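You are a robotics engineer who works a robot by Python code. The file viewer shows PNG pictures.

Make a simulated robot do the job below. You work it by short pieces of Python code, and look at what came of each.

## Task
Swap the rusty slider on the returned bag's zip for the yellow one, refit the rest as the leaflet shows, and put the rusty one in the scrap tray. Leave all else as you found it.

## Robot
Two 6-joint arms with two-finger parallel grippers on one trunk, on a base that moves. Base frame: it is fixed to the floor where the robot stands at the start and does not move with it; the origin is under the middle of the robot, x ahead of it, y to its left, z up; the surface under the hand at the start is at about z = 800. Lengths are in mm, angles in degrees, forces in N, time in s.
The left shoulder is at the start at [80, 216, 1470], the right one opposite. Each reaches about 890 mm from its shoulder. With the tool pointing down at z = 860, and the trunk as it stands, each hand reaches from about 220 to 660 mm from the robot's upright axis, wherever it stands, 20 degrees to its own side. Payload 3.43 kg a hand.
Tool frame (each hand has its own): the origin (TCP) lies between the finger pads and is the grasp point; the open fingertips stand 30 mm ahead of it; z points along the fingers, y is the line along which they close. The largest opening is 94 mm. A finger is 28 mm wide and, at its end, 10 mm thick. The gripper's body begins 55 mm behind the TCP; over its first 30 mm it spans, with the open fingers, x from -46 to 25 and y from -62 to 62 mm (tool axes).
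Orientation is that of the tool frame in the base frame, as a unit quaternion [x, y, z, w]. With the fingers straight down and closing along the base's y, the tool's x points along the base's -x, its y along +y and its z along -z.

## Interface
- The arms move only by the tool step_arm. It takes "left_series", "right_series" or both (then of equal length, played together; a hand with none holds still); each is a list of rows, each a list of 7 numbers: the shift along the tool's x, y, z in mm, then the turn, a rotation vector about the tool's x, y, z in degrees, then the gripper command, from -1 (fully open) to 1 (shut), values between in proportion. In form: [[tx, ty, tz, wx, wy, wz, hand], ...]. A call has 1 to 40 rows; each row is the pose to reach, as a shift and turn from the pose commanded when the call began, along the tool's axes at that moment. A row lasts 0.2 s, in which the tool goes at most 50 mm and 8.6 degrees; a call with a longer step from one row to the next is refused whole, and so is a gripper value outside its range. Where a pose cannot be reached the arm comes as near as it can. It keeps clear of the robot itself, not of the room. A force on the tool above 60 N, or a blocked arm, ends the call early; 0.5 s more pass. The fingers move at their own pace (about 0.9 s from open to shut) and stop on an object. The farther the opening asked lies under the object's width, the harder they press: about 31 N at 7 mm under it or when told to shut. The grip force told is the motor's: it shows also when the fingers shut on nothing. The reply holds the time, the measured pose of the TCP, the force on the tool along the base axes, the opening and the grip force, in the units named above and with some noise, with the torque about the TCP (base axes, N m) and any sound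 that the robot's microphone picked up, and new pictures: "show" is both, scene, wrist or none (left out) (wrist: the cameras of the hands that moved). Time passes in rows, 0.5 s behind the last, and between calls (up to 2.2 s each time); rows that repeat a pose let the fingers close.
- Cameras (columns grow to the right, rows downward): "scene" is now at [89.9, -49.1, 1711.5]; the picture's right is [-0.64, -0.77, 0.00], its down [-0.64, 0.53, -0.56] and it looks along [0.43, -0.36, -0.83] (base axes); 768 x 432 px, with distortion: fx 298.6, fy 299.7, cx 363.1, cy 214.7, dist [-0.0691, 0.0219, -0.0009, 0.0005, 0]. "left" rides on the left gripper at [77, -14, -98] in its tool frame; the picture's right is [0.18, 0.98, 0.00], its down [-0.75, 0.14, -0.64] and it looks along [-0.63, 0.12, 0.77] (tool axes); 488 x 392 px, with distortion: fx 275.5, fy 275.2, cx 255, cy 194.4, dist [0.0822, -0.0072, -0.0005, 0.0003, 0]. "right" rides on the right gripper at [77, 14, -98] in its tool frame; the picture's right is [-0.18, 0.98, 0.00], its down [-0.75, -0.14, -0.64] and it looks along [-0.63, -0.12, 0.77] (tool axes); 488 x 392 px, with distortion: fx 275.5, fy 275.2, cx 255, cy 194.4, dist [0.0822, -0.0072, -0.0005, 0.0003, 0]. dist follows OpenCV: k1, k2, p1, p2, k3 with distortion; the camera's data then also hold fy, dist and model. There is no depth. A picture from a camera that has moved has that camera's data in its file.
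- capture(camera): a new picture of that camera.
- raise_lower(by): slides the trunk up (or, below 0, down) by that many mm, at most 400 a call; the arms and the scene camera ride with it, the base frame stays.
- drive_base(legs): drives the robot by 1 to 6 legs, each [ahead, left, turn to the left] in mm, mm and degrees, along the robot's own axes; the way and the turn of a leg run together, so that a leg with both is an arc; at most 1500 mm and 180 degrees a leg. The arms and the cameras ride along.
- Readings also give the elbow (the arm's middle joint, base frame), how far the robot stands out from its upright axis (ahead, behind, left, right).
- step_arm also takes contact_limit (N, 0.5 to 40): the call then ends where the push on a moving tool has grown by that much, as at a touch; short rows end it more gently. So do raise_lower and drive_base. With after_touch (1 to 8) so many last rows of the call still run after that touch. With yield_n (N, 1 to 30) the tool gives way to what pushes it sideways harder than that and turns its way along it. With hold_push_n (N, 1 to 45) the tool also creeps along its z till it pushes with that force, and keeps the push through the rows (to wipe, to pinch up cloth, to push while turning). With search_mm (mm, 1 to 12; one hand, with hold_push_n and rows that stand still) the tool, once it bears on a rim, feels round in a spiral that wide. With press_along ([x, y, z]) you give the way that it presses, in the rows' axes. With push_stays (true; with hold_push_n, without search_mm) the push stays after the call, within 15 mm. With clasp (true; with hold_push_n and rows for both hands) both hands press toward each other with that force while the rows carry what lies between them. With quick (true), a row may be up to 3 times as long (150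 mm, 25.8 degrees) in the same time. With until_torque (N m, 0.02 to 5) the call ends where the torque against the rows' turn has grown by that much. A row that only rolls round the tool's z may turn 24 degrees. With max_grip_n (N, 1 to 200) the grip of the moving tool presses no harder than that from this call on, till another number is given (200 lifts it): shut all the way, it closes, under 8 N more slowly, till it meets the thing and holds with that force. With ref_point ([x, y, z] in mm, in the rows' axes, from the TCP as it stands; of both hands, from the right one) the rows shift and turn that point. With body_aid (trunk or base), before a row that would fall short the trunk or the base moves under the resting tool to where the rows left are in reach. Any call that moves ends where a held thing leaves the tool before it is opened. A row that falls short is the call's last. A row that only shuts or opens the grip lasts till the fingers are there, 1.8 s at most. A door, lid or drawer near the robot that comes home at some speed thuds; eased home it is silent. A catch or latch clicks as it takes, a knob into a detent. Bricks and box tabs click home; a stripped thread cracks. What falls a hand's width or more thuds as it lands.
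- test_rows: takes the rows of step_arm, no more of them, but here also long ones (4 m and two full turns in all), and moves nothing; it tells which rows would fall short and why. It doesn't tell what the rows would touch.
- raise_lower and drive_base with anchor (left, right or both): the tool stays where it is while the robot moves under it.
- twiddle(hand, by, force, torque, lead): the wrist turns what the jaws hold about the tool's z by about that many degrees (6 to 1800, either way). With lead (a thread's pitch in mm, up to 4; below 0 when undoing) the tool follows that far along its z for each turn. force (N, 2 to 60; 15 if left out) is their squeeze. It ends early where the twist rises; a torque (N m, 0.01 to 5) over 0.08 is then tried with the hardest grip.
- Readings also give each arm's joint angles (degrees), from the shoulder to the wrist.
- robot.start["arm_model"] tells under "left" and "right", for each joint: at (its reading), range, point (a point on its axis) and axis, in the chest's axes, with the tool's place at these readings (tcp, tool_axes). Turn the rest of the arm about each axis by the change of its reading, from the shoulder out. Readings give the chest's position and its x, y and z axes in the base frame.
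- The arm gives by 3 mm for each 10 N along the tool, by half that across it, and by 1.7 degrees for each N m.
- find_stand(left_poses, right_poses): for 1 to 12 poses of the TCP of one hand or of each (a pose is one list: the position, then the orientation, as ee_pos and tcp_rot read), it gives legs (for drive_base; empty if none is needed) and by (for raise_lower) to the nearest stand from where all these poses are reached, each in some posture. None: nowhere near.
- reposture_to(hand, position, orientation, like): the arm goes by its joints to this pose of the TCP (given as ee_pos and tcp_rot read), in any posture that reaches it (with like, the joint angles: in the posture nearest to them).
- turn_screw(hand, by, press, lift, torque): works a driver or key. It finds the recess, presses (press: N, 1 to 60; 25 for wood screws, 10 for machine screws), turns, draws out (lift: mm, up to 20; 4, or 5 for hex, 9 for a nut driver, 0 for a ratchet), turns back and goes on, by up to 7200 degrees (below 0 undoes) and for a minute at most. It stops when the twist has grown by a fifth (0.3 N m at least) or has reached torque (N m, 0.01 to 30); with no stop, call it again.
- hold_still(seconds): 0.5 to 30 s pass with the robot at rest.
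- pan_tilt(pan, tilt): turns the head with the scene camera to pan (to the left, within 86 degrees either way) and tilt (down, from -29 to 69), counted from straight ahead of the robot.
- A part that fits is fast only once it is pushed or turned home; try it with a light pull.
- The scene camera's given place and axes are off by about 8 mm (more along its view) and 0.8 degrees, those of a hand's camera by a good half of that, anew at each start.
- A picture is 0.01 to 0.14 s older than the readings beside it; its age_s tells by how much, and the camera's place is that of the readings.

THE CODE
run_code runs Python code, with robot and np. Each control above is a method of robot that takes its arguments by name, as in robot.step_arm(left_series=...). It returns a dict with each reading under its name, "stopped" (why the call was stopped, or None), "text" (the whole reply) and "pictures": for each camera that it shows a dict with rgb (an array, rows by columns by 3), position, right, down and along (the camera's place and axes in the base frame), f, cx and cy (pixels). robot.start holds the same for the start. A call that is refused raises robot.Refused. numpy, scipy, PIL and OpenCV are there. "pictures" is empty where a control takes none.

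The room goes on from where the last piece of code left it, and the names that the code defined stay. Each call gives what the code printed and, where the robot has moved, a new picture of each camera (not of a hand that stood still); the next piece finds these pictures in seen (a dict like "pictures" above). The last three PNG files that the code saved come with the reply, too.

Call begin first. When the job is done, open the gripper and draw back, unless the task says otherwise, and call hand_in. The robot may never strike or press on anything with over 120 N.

Request:
begin()

```text
The code runs in /workdir/runs/start0.
clock: 0.0
left_ee_pos: [583.7, -9.9, 1057.9]
left_tcp_rot: [0.0, 1.0, 0.0, 0.0]
left_force: [0.1, 0.6, -0.7]
left_wrist_torque: [-0.02, 0.0, -0.02]
left_opening: 93.7
left_gripper_force: 0.0
left_joint angles: [-24.1, 35.3, 0.0, 73.6, 0.0, -108.9, 24.1]
left_elbow: [298.4, 118.7, 1195.2]
right_ee_pos: [310.3, -343.4, 1000.5]
right_tcp_rot: [0.0, 1.0, 0.0, 0.0]
right_force: [-0.5, -0.6, 0.4]
right_wrist_torque: [0.03, -0.03, 0.03]
right_opening: 94.1
right_gripper_force: 0.0
right_joint angles: [28.6, -12.6, 0.0, 126.9, 0.0, -114.3, -28.6]
right_elbow: [43.6, -194.2, 1105.1]
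trunk travel left (down, up): [-801.0, 39.0]
robot x, y, heading: [-1.4, -1.3, -0.0]
stands out: [634.0, 332.0, 308.0, 403.0]
chest position: [-0.3, 0.2, 1469.4]
chest axes: [[1.0, 0.0, -0.0002], [0.0, 1.0, 0.0001], [0.0002, -0.0001, 1.0]]
head pan, tilt: [-39.5, 55.8]
at 0 s; pictures: scene, right, left
```

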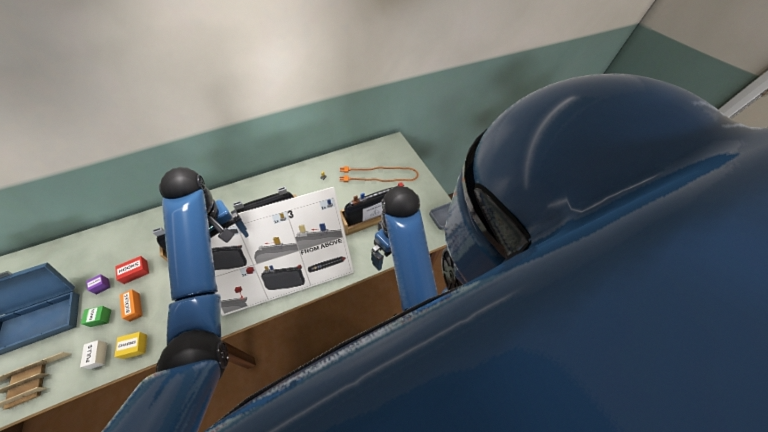

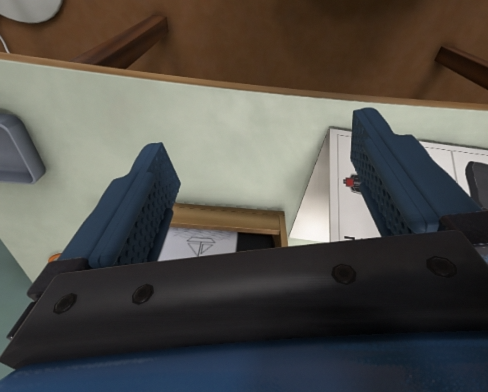

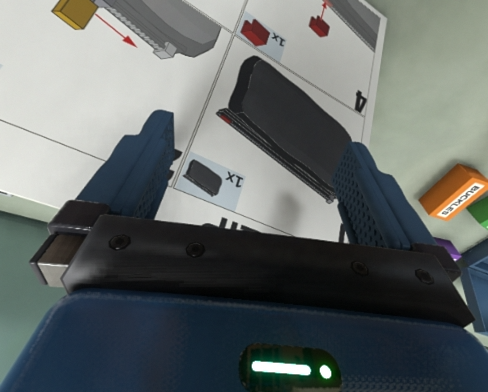

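```python
import cv2, json
from PIL import Image
print(robot.start.keys())
print(robot.start['arm_model'])
for k,p in robot.start['pictures'].items():
    print(k,{a:b for a,b in p.items() if a!='rgb'})
def save(name,rgb,box=None,s=3):
    im=Image.fromarray(np.asarray(rgb).astype(np.uint8))
    if box: im=im.crop(box)
    im=im.resize((int(im.width*s),int(im.height*s)),Image.LANCZOS); im.save(name)
save('a.png',robot.start['pictures']['scene']['rgb'],(130,120,470,340),4)
```

```text
dict_keys(['stopped', 'text', 'clock', 'left_ee_pos', 'left_tcp_rot', 'left_force', 'left_wrist_torque', 'left_opening', 'left_gripper_force', 'left_joint angles', 'left_elbow', 'right_ee_pos', 'right_tcp_rot', 'right_force', 'right_wrist_torque', 'right_opening', 'right_gripper_force', 'right_joint angles', 'right_elbow', 'trunk travel left (down, up)', 'robot x, y, heading', 'stands out', 'chest position', 'chest axes', 'head pan, tilt', 'pictures', 'arm_model'])
{'left': {'at': [-24.07, 35.28, 0.0, 73.61, 0.0, -108.88, 24.08], 'range': [[-107.0, 107.0], [-66.0, 124.0], [0.0, 0.0], [2.0, 147.0], [-164.0, 164.0], [-115.0, 115.0], [-172.0, 172.0]], 'point': [[79.7, 215.7, 102.1], [79.7, 215.7, 0.2], [137.1, 190.1, -88.5], [298.5, 118.0, -274.3], [397.2, 73.9, -276.4], [583.7, -9.4, -206.4], [583.7, -9.4, -276.4]], 'axis': [[-0.0002, 0.0001, 1.0], [-0.4079, -0.913, 0.0], [0.0, 0.0, 0.0], [-0.4079, -0.913, 0.0], [-0.8638, 0.3859, -0.3239], [-0.4079, -0.913, 0.0], [-0.0003, 0.0001, 1.0]], 'slides': [False, False, False, False, False, False, False], 'tcp': [583.8, -9.5, -411.4], 'tool_axes': [[-1.0, -0.0002, -0.0003], [-0.0002, 1.0, -0.0001], [0.0003, -0.0001, -1.0]]}, 'right': {'at': [28.63, -12.6, 0.0, 126.93, -0.01, -114.33, -28.63], 'range': [[-107.0, 107.0], [-66.0, 124.0], [0.0, 0.0], [2.0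, 147.0], [-164.0, 164.0], [-115.0, 115.0], [-172.0, 172.0]], 'point': [[79.7, -215.5, 102.1], [79.7, -215.5, 0.2], [58.9, -204.2, -105.9], [42.1, -195.0, -361.6], [136.8, -246.7, -353.4], [309.4, -340.9, -264.4], [309.4, -341.0, -334.4]], 'axis': [[0.0002, -0.0001, -1.0], [-0.4792, -0.8777, 0.0], [0.0, 0.0, 0.0], [-0.4792, -0.8777, 0.0], [0.7996, -0.4366, 0.4123], [-0.4792, -0.8777, 0.0], [0.0002, -0.0002, -1.0]], 'slides': [False, False, False, False, False, False, False], 'tcp': [309.5, -341.0, -469.4], 'tool_axes': [[-1.0, 0.0, -0.0002], [0.0, 1.0, -0.0002], [0.0002, -0.0002, -1.0]]}}
scene {'position': array([  89.9,  -49.1, 1711.5]), 'right': array([-6.360e-01, -7.717e-01,  1.000e-04]), 'down': array([-0.6385,  0.5261, -0.5617]), 'along': array([ 0.4335, -0.3573, -0.8273]), 'f': 298.6, 'cx': 363.1, 'cy': 214.7, 'fy': 299.7, 'dist': array([-0.0691,  0.0219, -0.0009,  0.0005,  0.    ]), 'model': 'radial', 'age_s': 0.047}
right {'position': array([ 231.6, -326.3, 1097. ]), 'right': array([1.865e-01, 9.825e-01, 5.000e-04]), 'down': array([ 0.7545, -0.1436,  0.6404]), 'along': array([ 0.6292, -0.1191, -0.768 ]), 'f': 275.5, 'cx': 255.0, 'cy': 194.4, 'fy': 275.2, 'dist': array([ 0.0822, -0.0072, -0.0005,  0.0003,  0.    ]), 'model': 'radial', 'age_s': 0.03}
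left {'position': array([ 507.1,  -23.8, 1154.6]), 'right': array([-0.1844,  0.9829, -0.0017]), 'down': array([0.7538, 0.1426, 0.6414]), 'along': array([ 0.6307,  0.1169, -0.7672]), 'f': 275.5, 'cx': 255.0, 'cy': 194.4, 'fy': 275.2, 'dist': array([ 0.0822, -0.0072, -0.0005,  0.0003,  0.    ]), 'model': 'radial', 'age_s': 0.051}
at 0 s; pictures: a.png
```

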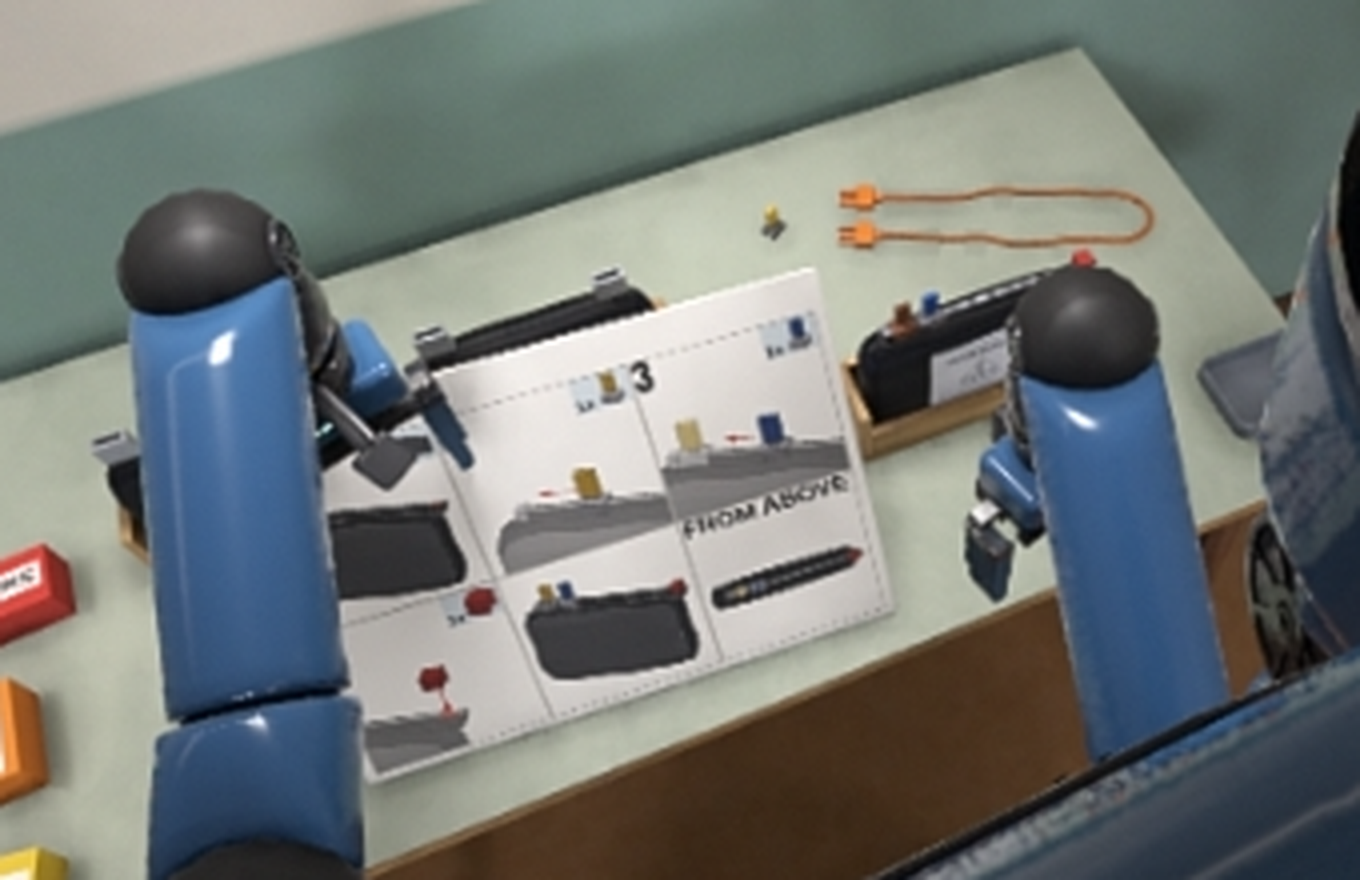

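```python
from scipy.spatial.transform import Rotation as Rot, Slerp
np.set_printoptions(precision=2,suppress=True,linewidth=150)
def Kd(p): return np.array([[p['f'],0,p['cx']],[0,p.get('fy',p['f']),p['cy']],[0,0,1.]]), np.array(p.get('dist',np.zeros(5)),float)
def Rc(p):
    M=np.array([p['right'],p['down'],p['along']],float).T
    u,s,vt=np.linalg.svd(M); return u@vt
def ray(p,u,v):
    K,d=Kd(p); x=cv2.undistortPointsIter(np.array([[[u,v]]],float),K,d,None,None,(3,50,1e-9))[0,0]
    r=Rc(p)@np.array([x[0],x[1],1]); return np.array(p['position'],float), r/np.linalg.norm(r)
def onz(p,u,v,z):
    o,r=ray(p,u,v); return o+r*(z-o[2])/r[2]
def proj(p,P):
    K,d=Kd(p); P=np.atleast_2d(np.array(P,float)); c=(P-np.array(p['position']))@Rc(p)
    return cv2.projectPoints(c,np.zeros(3),np.zeros(3),K,d)[0].reshape(-1,2)
def tri(obs):
    A=np.zeros((3,3));b=np.zeros(3);rs=[]
    for p,u,v in obs:
        o,r=ray(p,u,v);M=np.eye(3)-np.outer(r,r);A+=M;b+=M@o;rs.append((o,M))
    X=np.linalg.solve(A,b); return X,[round(float(np.linalg.norm(M@(X-o))),2) for o,M in rs]
S0=robot.start['pictures']['scene']
for n,(u,v),z in [('corner far right',(400,132),800),('far left',(0,189),800),('near edge',(225,337),800),('near edge r',(440,247),800),('yellow',(323,177),800),('rusty',(355.5,200),900),('red',(401,185),900),('cradle',(346,234),800),('tray',(445,217),800),('leaf nr',(353,273),800),('leaf nl',(223,315),800),('cord',(344,170),800)]:
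    print(n,onz(S0,u,v,z))
r=robot.pan_tilt(pan=-15,tilt=55)
print(r['text'])
```

```text
corner far right [ 811.49 -862.37  800.  ]
far left [1625.7  642.7  800. ]
near edge [491.12 147.79 800.  ]
near edge r [ 294.75 -562.25  800.  ]
yellow [ 812.26 -434.33  800.  ]
rusty [ 577.92 -417.9   900.  ]
red [ 527.4  -582.96  900.  ]
cradle [ 542.48 -343.78  800.  ]
tray [ 367.44 -669.3   800.  ]
leaf nr [ 411.36 -271.32  800.  ]
leaf nl [554.67 123.87 800.  ]
cord [ 788.26 -522.9   800.  ]
clock: 1.3
left_ee_pos: [583.7, -9.9, 1057.9]
left_tcp_rot: [0.0, 1.0, 0.0, 0.0]
left_force: [-0.1, -0.3, -0.4]
left_wrist_torque: [-0.02, 0.01, -0.02]
left_opening: 93.7
left_gripper_force: 0.1
left_joint angles: [-24.1, 35.3, 0.0, 73.6, 0.0, -108.9, 24.1]
left_elbow: [298.4, 118.7, 1195.2]
right_ee_pos: [310.3, -343.4, 1000.5]
right_tcp_rot: [0.0, 1.0, 0.0, 0.0]
right_force: [0.2, -0.4, -0.5]
right_wrist_torque: [0.01, -0.06, 0.02]
right_opening: 94.1
right_gripper_force: 0.1
right_joint angles: [28.6, -12.6, 0.0, 126.9, 0.0, -114.3, -28.6]
right_elbow: [43.6, -194.2, 1105.1]
trunk travel left (down, up): [-801.0, 39.0]
robot x, y, heading: [-1.4, -1.3, -0.0]
stands out: [634.0, 332.0, 308.0, 403.0]
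chest position: [-0.3, 0.2, 1469.4]
chest axes: [[1.0, 0.0, -0.0002], [0.0, 1.0, 0.0001], [0.0002, -0.0001, 1.0]]
head pan, tilt: [-15.0, 55.0]
at 1 s; pictures: scene
```

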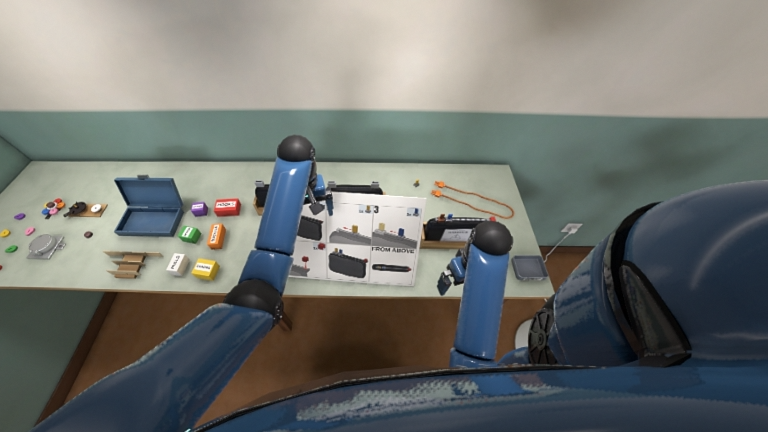

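```python
ST={'r':r}
GR={'left':-1.,'right':-1.}
CMD={}
def upd(r):
    ST['r']=r; return r
def pose(h):
    r=ST['r']; return np.array(r[h+'_ee_pos'],float), Rot.from_quat(r[h+'_tcp_rot'])
def brief(r,hs=('left','right')):
    for h in hs:
        print(h,'pos',r[h+'_ee_pos'],'q',r[h+'_tcp_rot'],'F',r[h+'_force'],'T',r[h+'_wrist_torque'],'open',r[h+'_opening'],'gf',r[h+'_gripper_force'])
    if r['stopped']: print('STOPPED',r['stopped'])
    for l in r['text'].split('\n'):
        if not any(l.startswith(k) for k in ('left_','right_','clock','trunk','robot x','stands','chest','head')): print('  >',l)
def rows_to(h,P,Q=None,g=None,v=40,w=8,n=None,frm=None,hold=0):
    p0,R0=frm if frm is not None else pose(h)
    if Q is None: Q=R0
    g=GR[h] if g is None else g
    d=R0.inv().apply(np.array(P,float)-p0); rv=(R0.inv()*Q).as_rotvec(degrees=True)
    if n is None: n=max(1,int(np.ceil(max(np.linalg.norm(d)/v,np.linalg.norm(rv)/w))))
    rows=[list(d*k/n)+list(rv*k/n)+[g] for k in range(1,n+1)]
    return [[float(x) for x in rw] for rw in rows+[rows[-1]]*hold]
def move(h,P,Q=None,g=None,v=40,w=8,hold=0,quiet=False,**kw):
    rows=rows_to(h,P,Q,g,v,w,hold=hold)
    if g is not None: GR[h]=g
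    r=upd(robot.step_arm(**{h+'_series':rows},**kw))
    if not quiet: brief(r,(h,))
    return r
def test(h,P,Q=None):
    rows=rows_to(h,P,Q)
    t=robot.test_rows(**{h+'_series':rows}); print(t['text'] if isinstance(t,dict) else t); return t
DOWN=Rot.from_quat([0,1,0,0])
def yawq(a,tilt=0): # tilt>0: fingers lean back toward the robot/ camera side
    return Rot.from_euler('z',a,degrees=True)*Rot.from_euler('y',tilt,degrees=True)*DOWN
t=test('left',[480,250,1120],yawq(-15))
t=test('left',[420,-20,1150],yawq(-15))
```

```text
left hand would fall short: row 2, 3, 4, 5, 6, 7, 8 (row 2: joint 5 at its end (1 is at the shoulder); short by 13.0 mm and 1.0 degrees; no clear posture reaches the last pose from here; it does with the base -200.0 mm ahead and 0.0 to the left; it does with the tool turned by [15.0, -26.0, 0.0] degrees about the base axes; with body_aid the robot looks for a place from which the rows are in reach)
left hand would fall short: row 2, 3, 4, 5 (row 2: joint 5 at its end (1 is at the shoulder); short by 38.0 mm and 3.0 degrees; no clear posture reaches the last pose from here; it does with the base -141.0 mm ahead and 141.0 to the left; it does with the tool turned by [-8.0, -29.0, 0.0] degrees about the base axes; with body_aid the robot looks for a place from which the rows are in reach)
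at 1 s; pictures: scene
```

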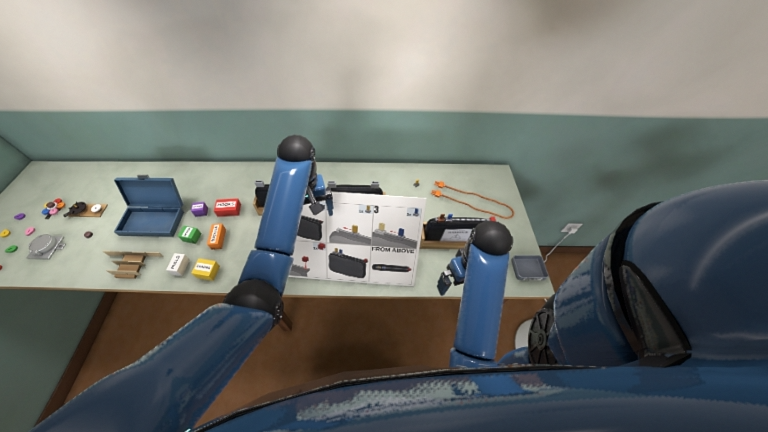

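```python
Q=yawq(-15,-22)
t=test('left',[440,20,1075],Q)
print(t.keys() if isinstance(t,dict) else '')
```

```text
every row is in reach
dict_keys(['stopped', 'text', 'every row is in reach', 'pictures'])
at 1 s; pictures: scene
```

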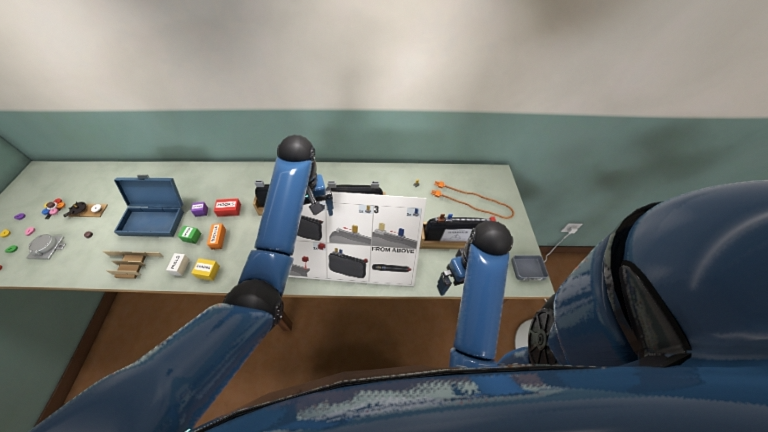

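```python
r=move('left',[440,20,1075],Q,hold=2)
PICS={}
def cap(c,name=None):
    r=robot.capture(camera=c); p=r['pictures'][c]
    if name: PICS[name]=p
    return p
p=cap('left','l1')
save('a.png',p['rgb'][::-1,::-1],None,2.5)
```

```text
left pos [440.0, 21.5, 1078.6] q [0.128, 0.974, -0.025, 0.188] F [-0.1, 0.2, 0.5] T [-0.02, -0.02, 0.02] open 93.7 gf 0.0
  > left joints allow a turn about the tool's z of: [180.0, -150.0]
at 3 s; pictures: scene, left, a.png
```

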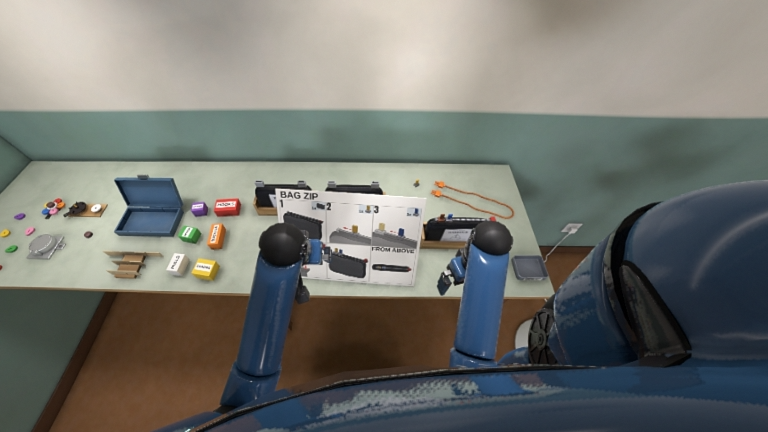

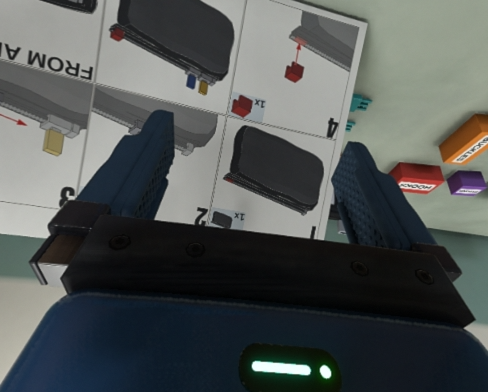

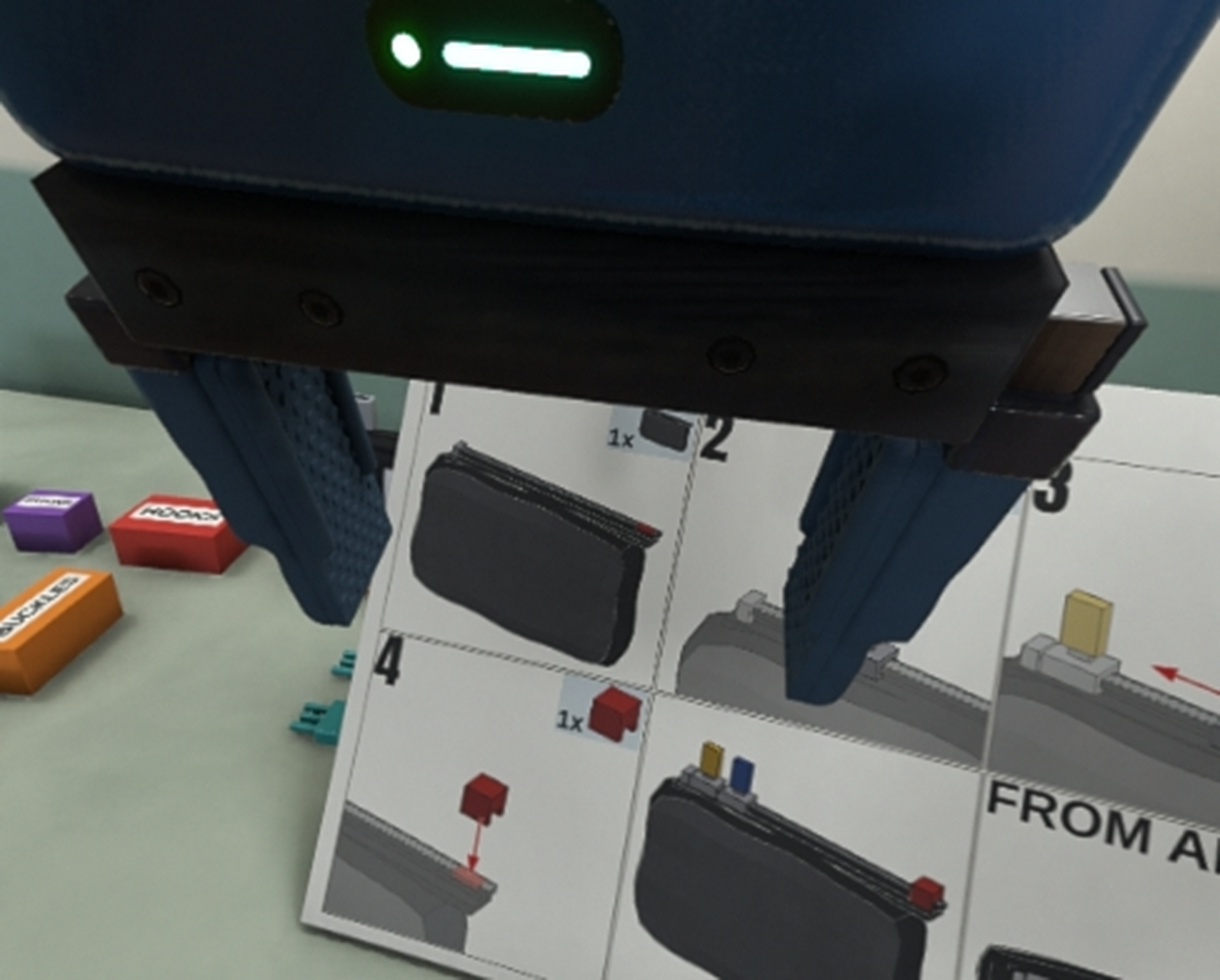

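```python
S1=cap('scene','s1')
save('a.png',S1['rgb'],(240,160,560,300),4)
L0=robot.start['pictures']['left']; L1=PICS['l1']
print(tri([(L1,366,22),(L0,387,16)]))
print(tri([(L1,225,116),(L0,234,34)]))
print(tri([(L1,294,72),(L0,319,27)]))
print(tri([(L1,230,179),(L0,224,116)]))
```

```text
(array([531.2 , 120.21, 805.33]), [0.58, 0.58])
(array([551.48, -31.61, 922.44]), [0.22, 0.22])
(array([544.04,  41.16, 864.91]), [0.73, 0.73])
(array([588.77, -28.15, 979.24]), [1.88, 1.88])
at 3 s; pictures: a.png
```

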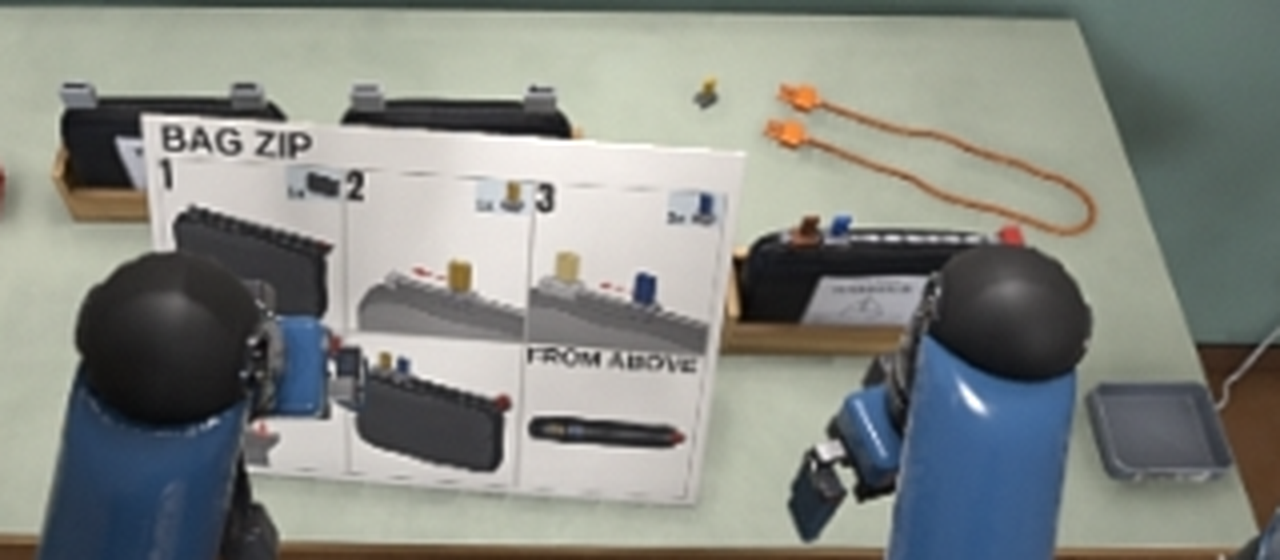

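```python
CAMP={'left':np.array([77,-14,-98.]),'right':np.array([77,14,-98.])}
CAMR={}
for h in ('left','right'):
    p=robot.start['pictures'][h]; R0=Rot.from_quat(robot.start[h+'_tcp_rot'])
    CAMR[h]=R0.inv().as_matrix()@Rc(p); CAMP[h]=R0.inv().apply(np.array(p['position'])-robot.start[h+'_ee_pos'])
    print(h,CAMP[h],CAMR[h])
def look(h,T,Q,d,uv=(255,80)):
    x=np.array([(uv[0]-255)/275.5,(uv[1]-194.4)/275.2,1]); x/=np.linalg.norm(x)
    return np.array(T,float)-Q.apply(CAMP[h]+d*CAMR[h]@x)
e=np.array([-.31,-.95,0]);n=np.array([.95,-.31,0]);up=.49*n+np.array([0,0,.87]);nn=np.cross(e,up)
LO=np.array([531,120,805.])
Q=yawq(-22,-38)
for s,t in [(210,195),(350,195),(350,70),(210,70)]:
    T=LO+s*e+t*up; P=look('left',T,Q,215); print(T,P,'tip clearance',(P+Q.apply([0,0,30])-LO)@nn); test('left',P,Q)
```

```text
left [ 76.6 -13.9 -96.7] [[ 0.18 -0.75 -0.63]
 [ 0.98  0.14  0.12]
 [ 0.   -0.64  0.77]]
right [ 78.7  17.1 -96.5] [[-0.19 -0.75 -0.63]
 [ 0.98 -0.14 -0.12]
 [-0.   -0.64  0.77]]
[ 556.67 -109.12  974.65] [ 505.57  -85.83 1068.56] tip clearance 66.88223730277521
every row is in reach
[ 513.27 -242.12  974.65] [ 462.17 -218.83 1068.56] tip clearance 66.88223730277524
every row is in reach
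[ 455.08 -223.13  865.9 ] [ 403.98 -199.84  959.81] tip clearance 66.88223730277524
left hand would fall short: row 6, 7 (row 6: the arm would meet the robot's body; short by 9.0 mm and 1.0 degrees; no clear posture reaches the last pose from here; it does with the base -100.0 mm ahead and 0.0 to the left; it does with the tool turned by [-11.0, 4.0, -9.0] degrees about the base axes; with body_aid the robot looks for a place from which the rows are in reach)
[498.48 -90.13 865.9 ] [447.38 -66.84 959.81] tip clearance 66.88223730277525
every row is in reach
at 3 s; pictures: scene
```

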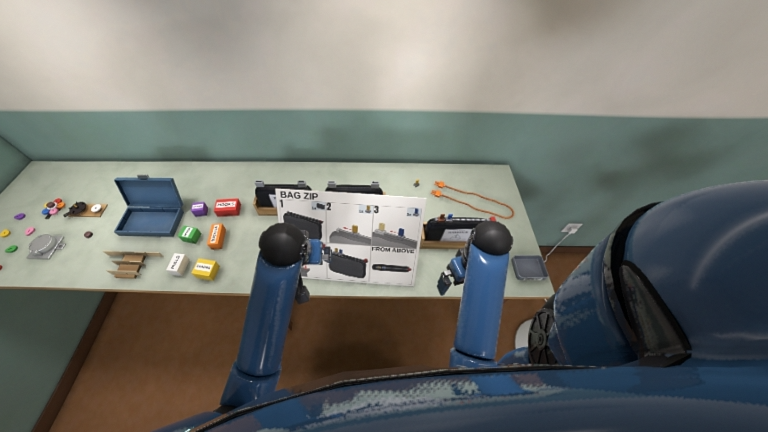

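```python
for nm,(s,t) in zip('abc',[(215,190),(335,195),(300,95)]):
    T=LO+s*e+t*up; P=look('left',T,Q,215)
    r=move('left',P,Q,hold=2)
    p=cap('left','leaf_'+nm); save(nm+'.png',p['rgb'][:230][::-1,::-1],None,3)
```

```text
left pos [500.3, -90.6, 1064.5] q [0.179, 0.928, -0.062, 0.321] F [0.3, 0.2, 0.1] T [0.01, -0.01, -0.03] open 93.7 gf 0.0
  > left joints allow a turn about the tool's z of: [190.0, -150.0]
left pos [467.6, -200.5, 1066.3] q [0.182, 0.927, -0.062, 0.322] F [0.2, -0.7, 0.7] T [-0.01, 0.01, 0.01] open 93.7 gf 0.0
  > left joints allow a turn about the tool's z of: [200.0, -140.0]
left pos [428.9, -160.9, 977.2] q [0.183, 0.929, -0.062, 0.317] F [0.5, -0.5, -0.1] T [0.02, 0.02, -0.01] open 93.7 gf 0.0
  > left joints allow a turn about the tool's z of: [200.0, -130.0]
at 7 s; pictures: scene, left, a.png, b.png, c.png
```

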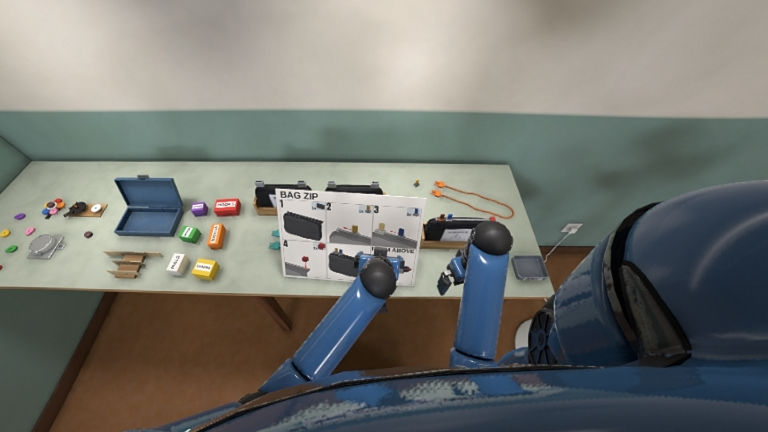

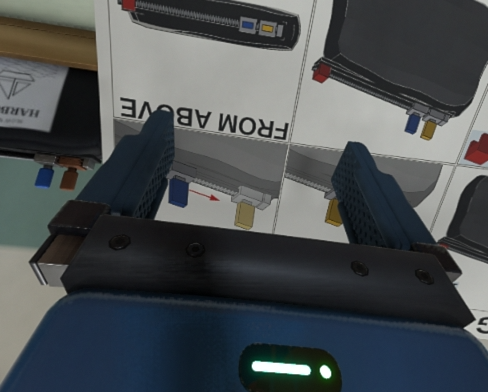

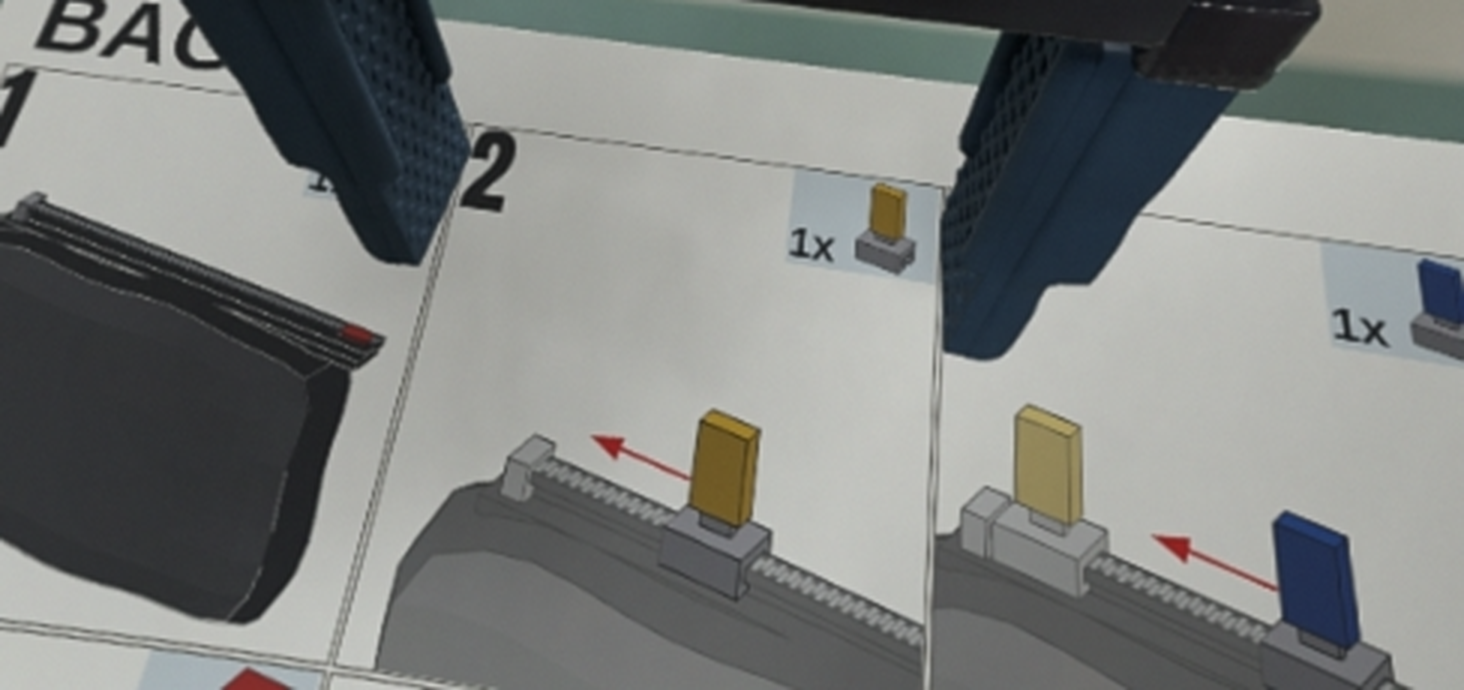

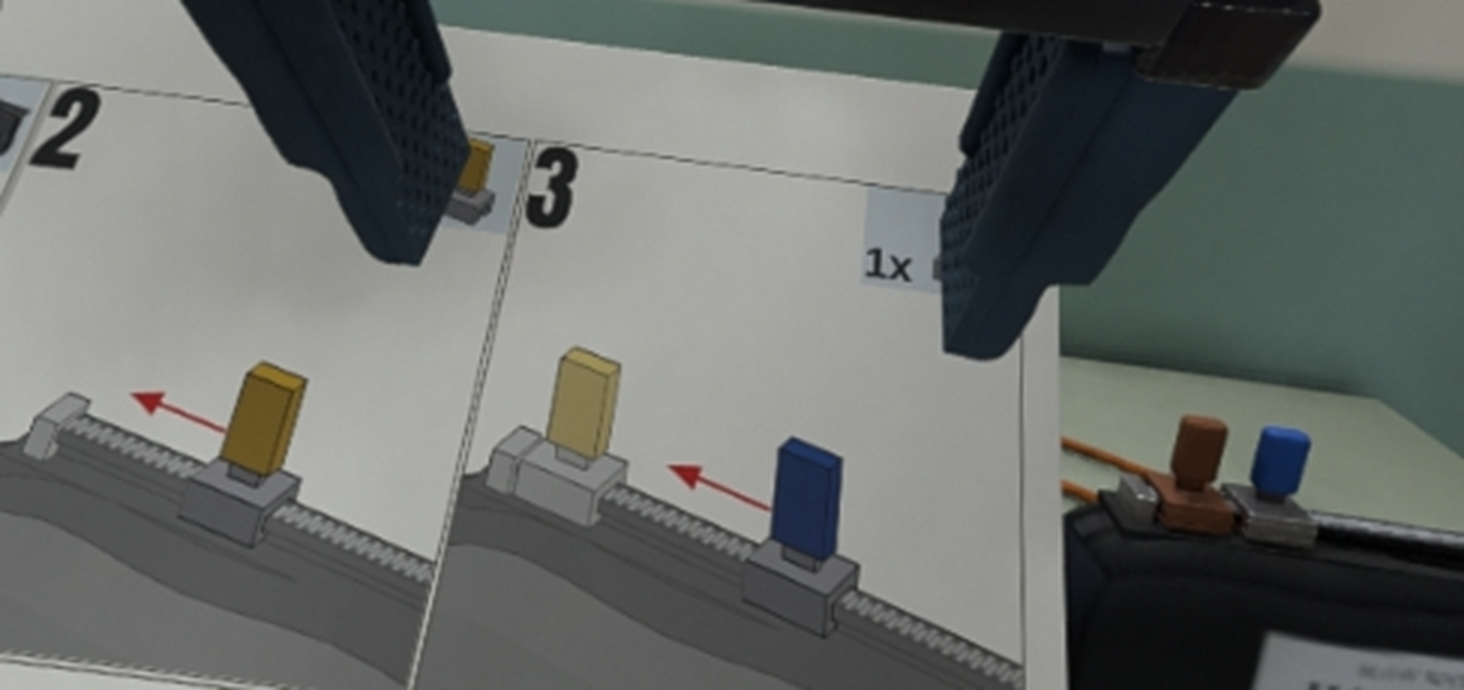

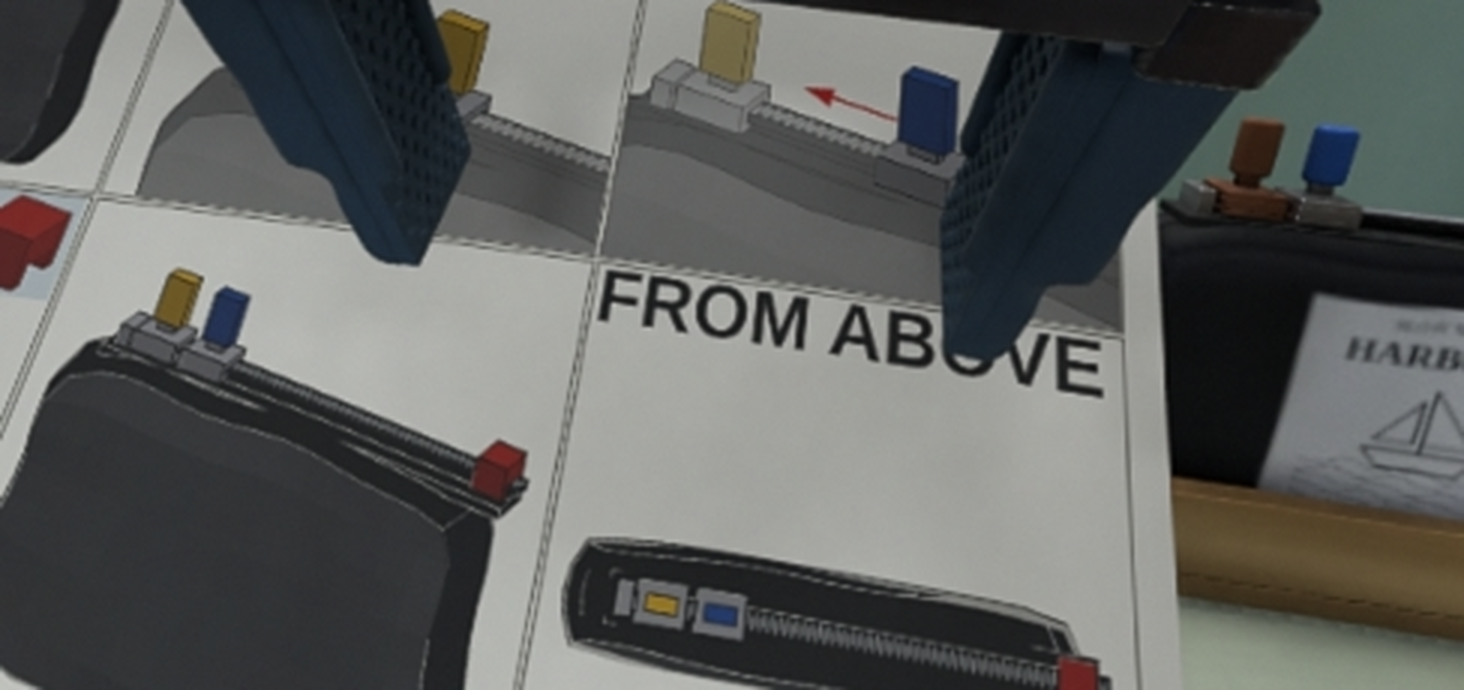

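```python
r=move('left',[400,-60,1030],yawq(-15,-20))
r=move('left',[380,200,1000],yawq(0,0))
print(r['left_joint angles'], r['stands out'])
test('left',[380,200,1000],yawq(-150,0));test('left',[380,200,1000],yawq(150,0))
```

```text
left pos [404.0, -59.0, 1034.0] q [0.128, 0.977, -0.024, 0.171] F [-0.7, 0.3, -0.6] T [-0.01, 0.02, 0.02] open 93.7 gf 0.1
  > left joints allow a turn about the tool's z of: [200.0, -140.0]
left pos [376.7, 198.1, 998.0] q [-0.002, 1.0, -0.002, 0.003] F [-0.2, 0.0, -0.8] T [-0.02, 0.01, -0.01] open 93.7 gf 0.1
  > left joints allow a turn about the tool's z of: [170.0, -160.0]
[-3.3, -7.1, 0.0, 121.7, 0.2, -114.2, 3.6] [423.0, 332.0, 304.0, 403.0]
every row is in reach
every row is in reach
at 10 s; pictures: scene, left
```

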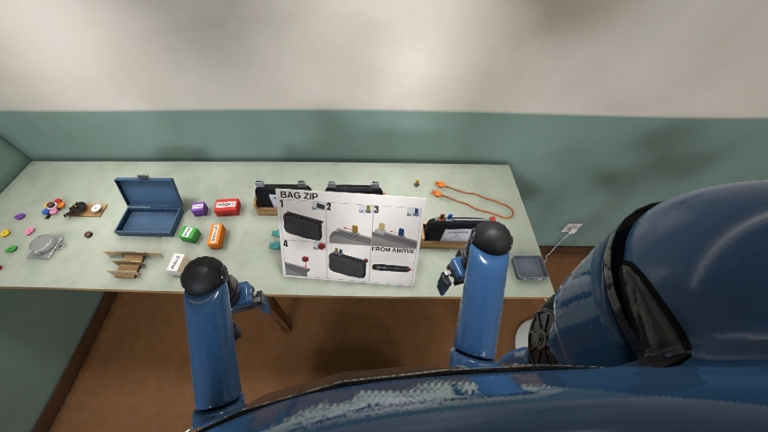

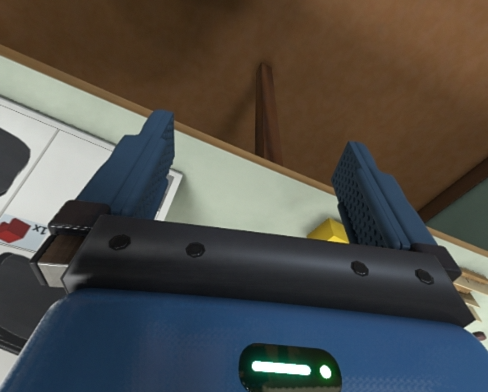

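```python
r=move('left',[380,200,1000],yawq(-120,0),hold=2)
p=cap('left','base1'); save('a.png',p['rgb'],None,2)
r=move('left',[380,200,1000],yawq(-158,0),hold=2)
p=cap('left','base2'); save('b.png',p['rgb'],None,2)
```

```text
left pos [380.9, 201.8, 1001.0] q [0.866, 0.501, 0.001, -0.003] F [0.1, 0.0, 0.0] T [0.01, -0.02, -0.01] open 93.7 gf 0.0
  > left joints allow a turn about the tool's z of: [50.0, -290.0]
left pos [380.3, 199.8, 999.6] q [0.982, 0.187, -0.002, -0.001] F [-0.4, -0.3, 0.0] T [0.02, -0.04, 0.05] open 93.7 gf 0.1
  > left joints allow a turn about the tool's z of: [10.0, -320.0]
at 15 s; pictures: scene, left, a.png, b.png
```

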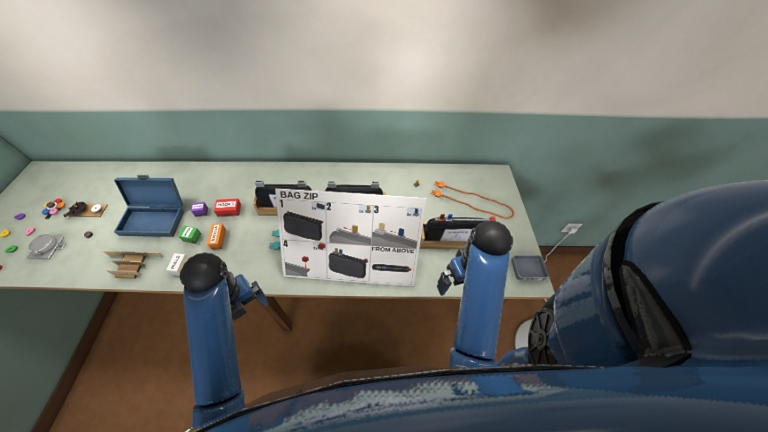

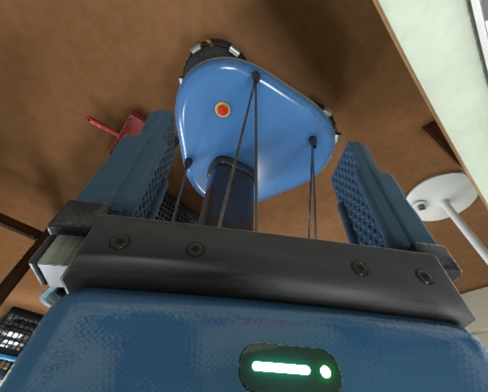

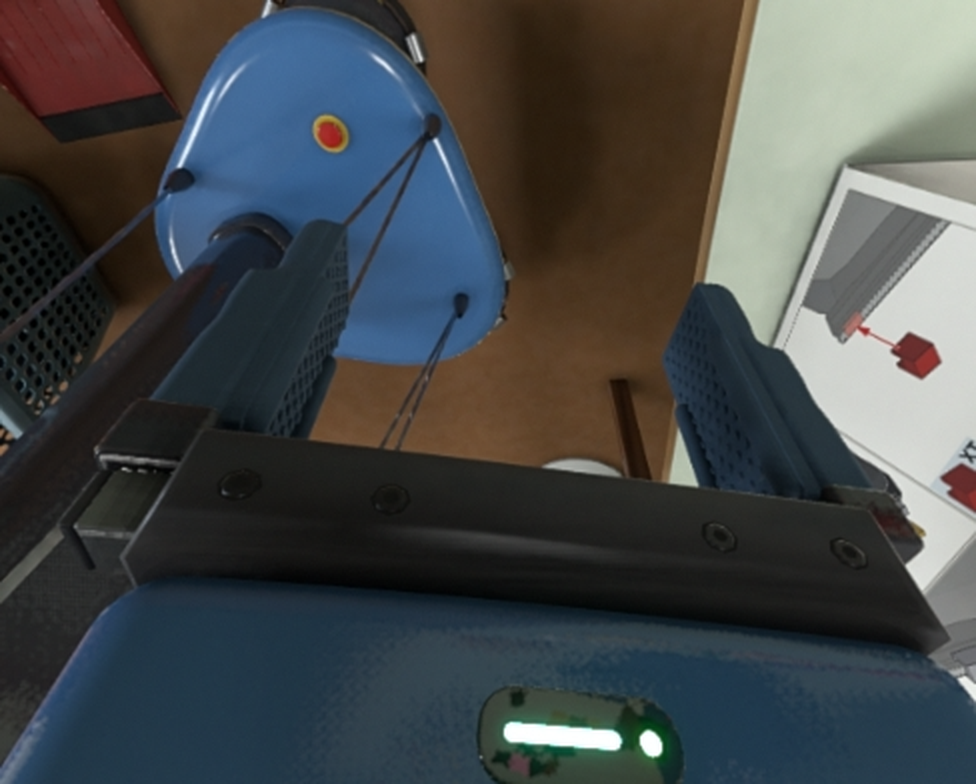

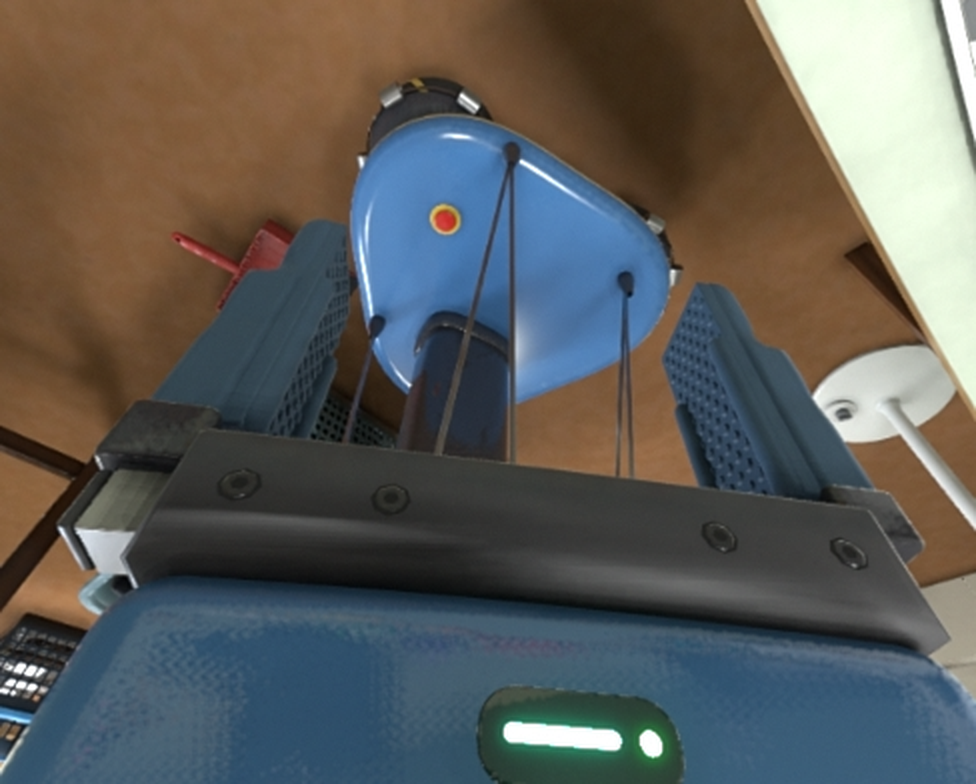

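```python
b1,b2=PICS['base1'],PICS['base2']
print('leg R',onz(b1,310,190,0),onz(b2,427,125,0))
print('lamp',onz(b2,445,200,20),onz(b2,407,200,20),onz(b2,445,173,20),onz(b1,290,230,20))
print('leg L',onz(S1,289,330,0))
print('wheel',onz(b2,210,39,100),onz(b2,341,135,100),onz(b2,328,108,100))
print('stays',tri([(b1,216,62),(b2,256,76)]),tri([(b1,230,150),(b2,313,140)]))
print('dustpan',onz(b1,90,58,0),onz(b1,25,70,0),onz(b1,58,150,0))
for uv in [(0,288),(300,296),(555,297),(510,165),(30,161)]: print(uv,onz(S1,*uv,800))
print('tray',onz(S1,531,267,805))
r=move('left',[380,200,1000],yawq(-60,0))
r=move('left',[330,260,990],yawq(0,-8))
```

```text
leg R [ 374.31 -650.81    0.  ] [ 365.01 -652.11    0.  ]
lamp [  153.08 -1063.71    20.  ] [  55.72 -911.16   20.  ] [ 255.67 -913.94   20.  ] [ 206.29 -884.75   20.  ]
leg L [613.43 272.39   0.  ]
wheel [198.55 258.33 100.  ] [ 175.19 -327.31  100.  ] [ 230.87 -208.62  100.  ]
stays (array([228.97, 106.14, 265.02]), [1.51, 1.51]) (array([ 146.48, -182.52,  229.26]), [2.17, 2.17])
dustpan [-246.94  204.38    0.  ] [-492.9  239.     0. ] [-640.91  -58.76    0.  ]
(0, 288) [ 745.77 1065.31  800.  ]
(300, 296) [471.95  88.39 800.  ]
(555, 297) [ 252.87 -696.4   800.  ]
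(510, 165) [ 810.14 -861.8   800.  ]
(30, 161) [1397.43 1202.71  800.  ]
tray [ 365.49 -675.13  805.  ]
left pos [379.1, 200.4, 998.9] q [0.496, 0.869, -0.002, 0.0] F [-0.4, -0.5, -0.6] T [-0.01, -0.04, 0.0] open 93.7 gf 0.1
  > left joints allow a turn about the tool's z of: [110.0, -220.0]
left pos [329.6, 260.2, 991.5] q [0.002, 0.997, 0.001, 0.071] F [0.0, 0.0, 0.6] T [-0.01, 0.0, 0.0] open 93.7 gf 0.2
  > left joints allow a turn about the tool's z of: [160.0, -180.0]
at 20 s; pictures: scene, left
```

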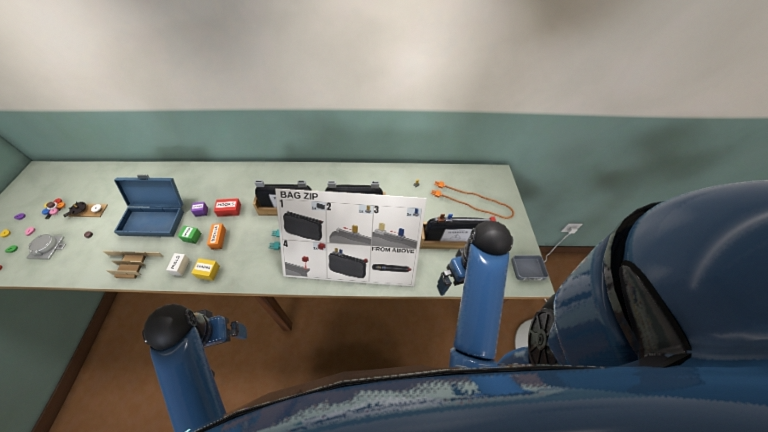

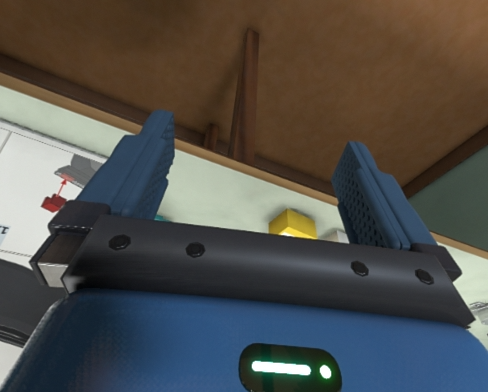

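```python
r=move('left',[280,260,990],yawq(0,-12))
r=upd(robot.pan_tilt(pan=-65,tilt=20))
```

```text
left pos [281.1, 258.7, 991.8] q [0.001, 0.995, -0.001, 0.104] F [-0.7, 0.1, 0.0] T [-0.04, -0.03, -0.03] open 93.7 gf 0.0
  > left joints allow a turn about the tool's z of: [150.0, -180.0]
at 23 s; pictures: scene, left
```

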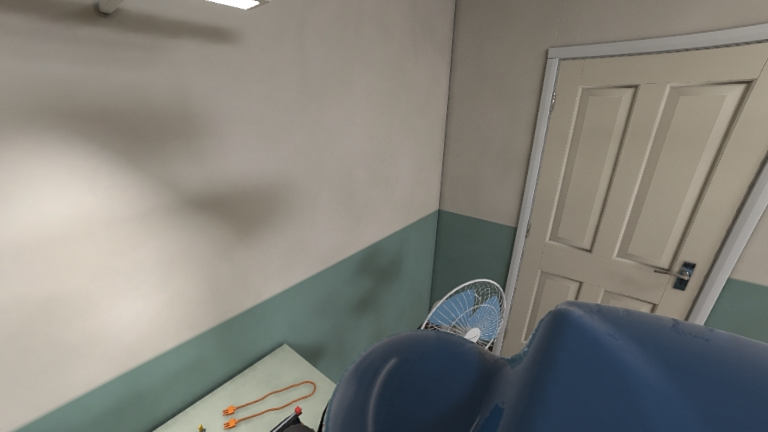

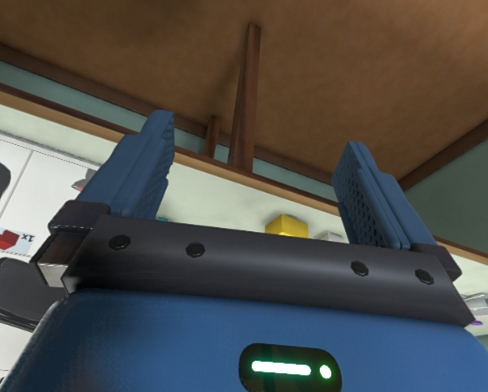

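```python
p=seen['scene']
for z in (900,1000,1100): print(onz(p,470,325,z),onz(p,425,325,z),onz(p,505,325,z))
r=move('right',[300,-250,1000],yawq(0,-12))
r=upd(robot.pan_tilt(pan=0,tilt=58))
r=upd(robot.drive_base(legs=[[0,-250,-15.5]]))
print(r['text'])
```

```text
[   89.81 -1204.38   900.  ] [  265.72 -1126.31   900.  ] [  -48.53 -1264.49   900.  ]
[   87.95 -1076.61  1000.  ] [  243.63 -1007.52  1000.  ] [  -34.48 -1129.81  1000.  ]
[  86.1  -948.85 1100.  ] [ 221.55 -888.73 1100.  ] [ -20.42 -995.13 1100.  ]
right pos [299.0, -248.9, 1002.7] q [0.001, 0.995, -0.001, 0.103] F [-0.5, 0.1, 0.3] T [-0.01, -0.02, 0.02] open 94.1 gf 0.0
  > right joints allow a turn about the tool's z of: [180.0, -160.0]
clock: 28.2
left_ee_pos: [304.1, -74.5, 991.3]
left_tcp_rot: [0.129, 0.986, -0.013, 0.104]
left_force: [-0.6, 0.4, 0.2]
left_wrist_torque: [0.04, 0.0, 0.04]
left_opening: 93.7
left_gripper_force: 0.0
left_joint angles: [15.6, -30.4, 0.0, 136.5, 3.3, -94.6, -15.2]
left_elbow: [-52.8, -66.1, 1137.8]
right_ee_pos: [194.1, -571.7, 1001.3]
right_tcp_rot: [0.128, 0.986, -0.011, 0.102]
right_force: [0.1, -0.2, 0.7]
right_wrist_torque: [0.03, 0.03, -0.02]
right_opening: 94.1
right_gripper_force: 0.0
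right_joint angles: [11.0, -26.8, 0.0, 136.8, 2.4, -98.3, -10.4]
right_elbow: [-128.2, -422.1, 1130.0]
trunk travel left (down, up): [-801.0, 39.0]
robot x, y, heading: [-33.5, -252.0, -14.8]
stands out: [332.0, 364.0, 371.0, 367.0]
chest position: [-34.5, -256.3, 1469.0]
chest axes: [[0.9673, -0.2537, 0.0], [0.2537, 0.9673, 0.0029], [-0.0007, -0.0028, 1.0]]
head pan, tilt: [0.0, 57.9]
at 28 s; pictures: scene, right, left
```

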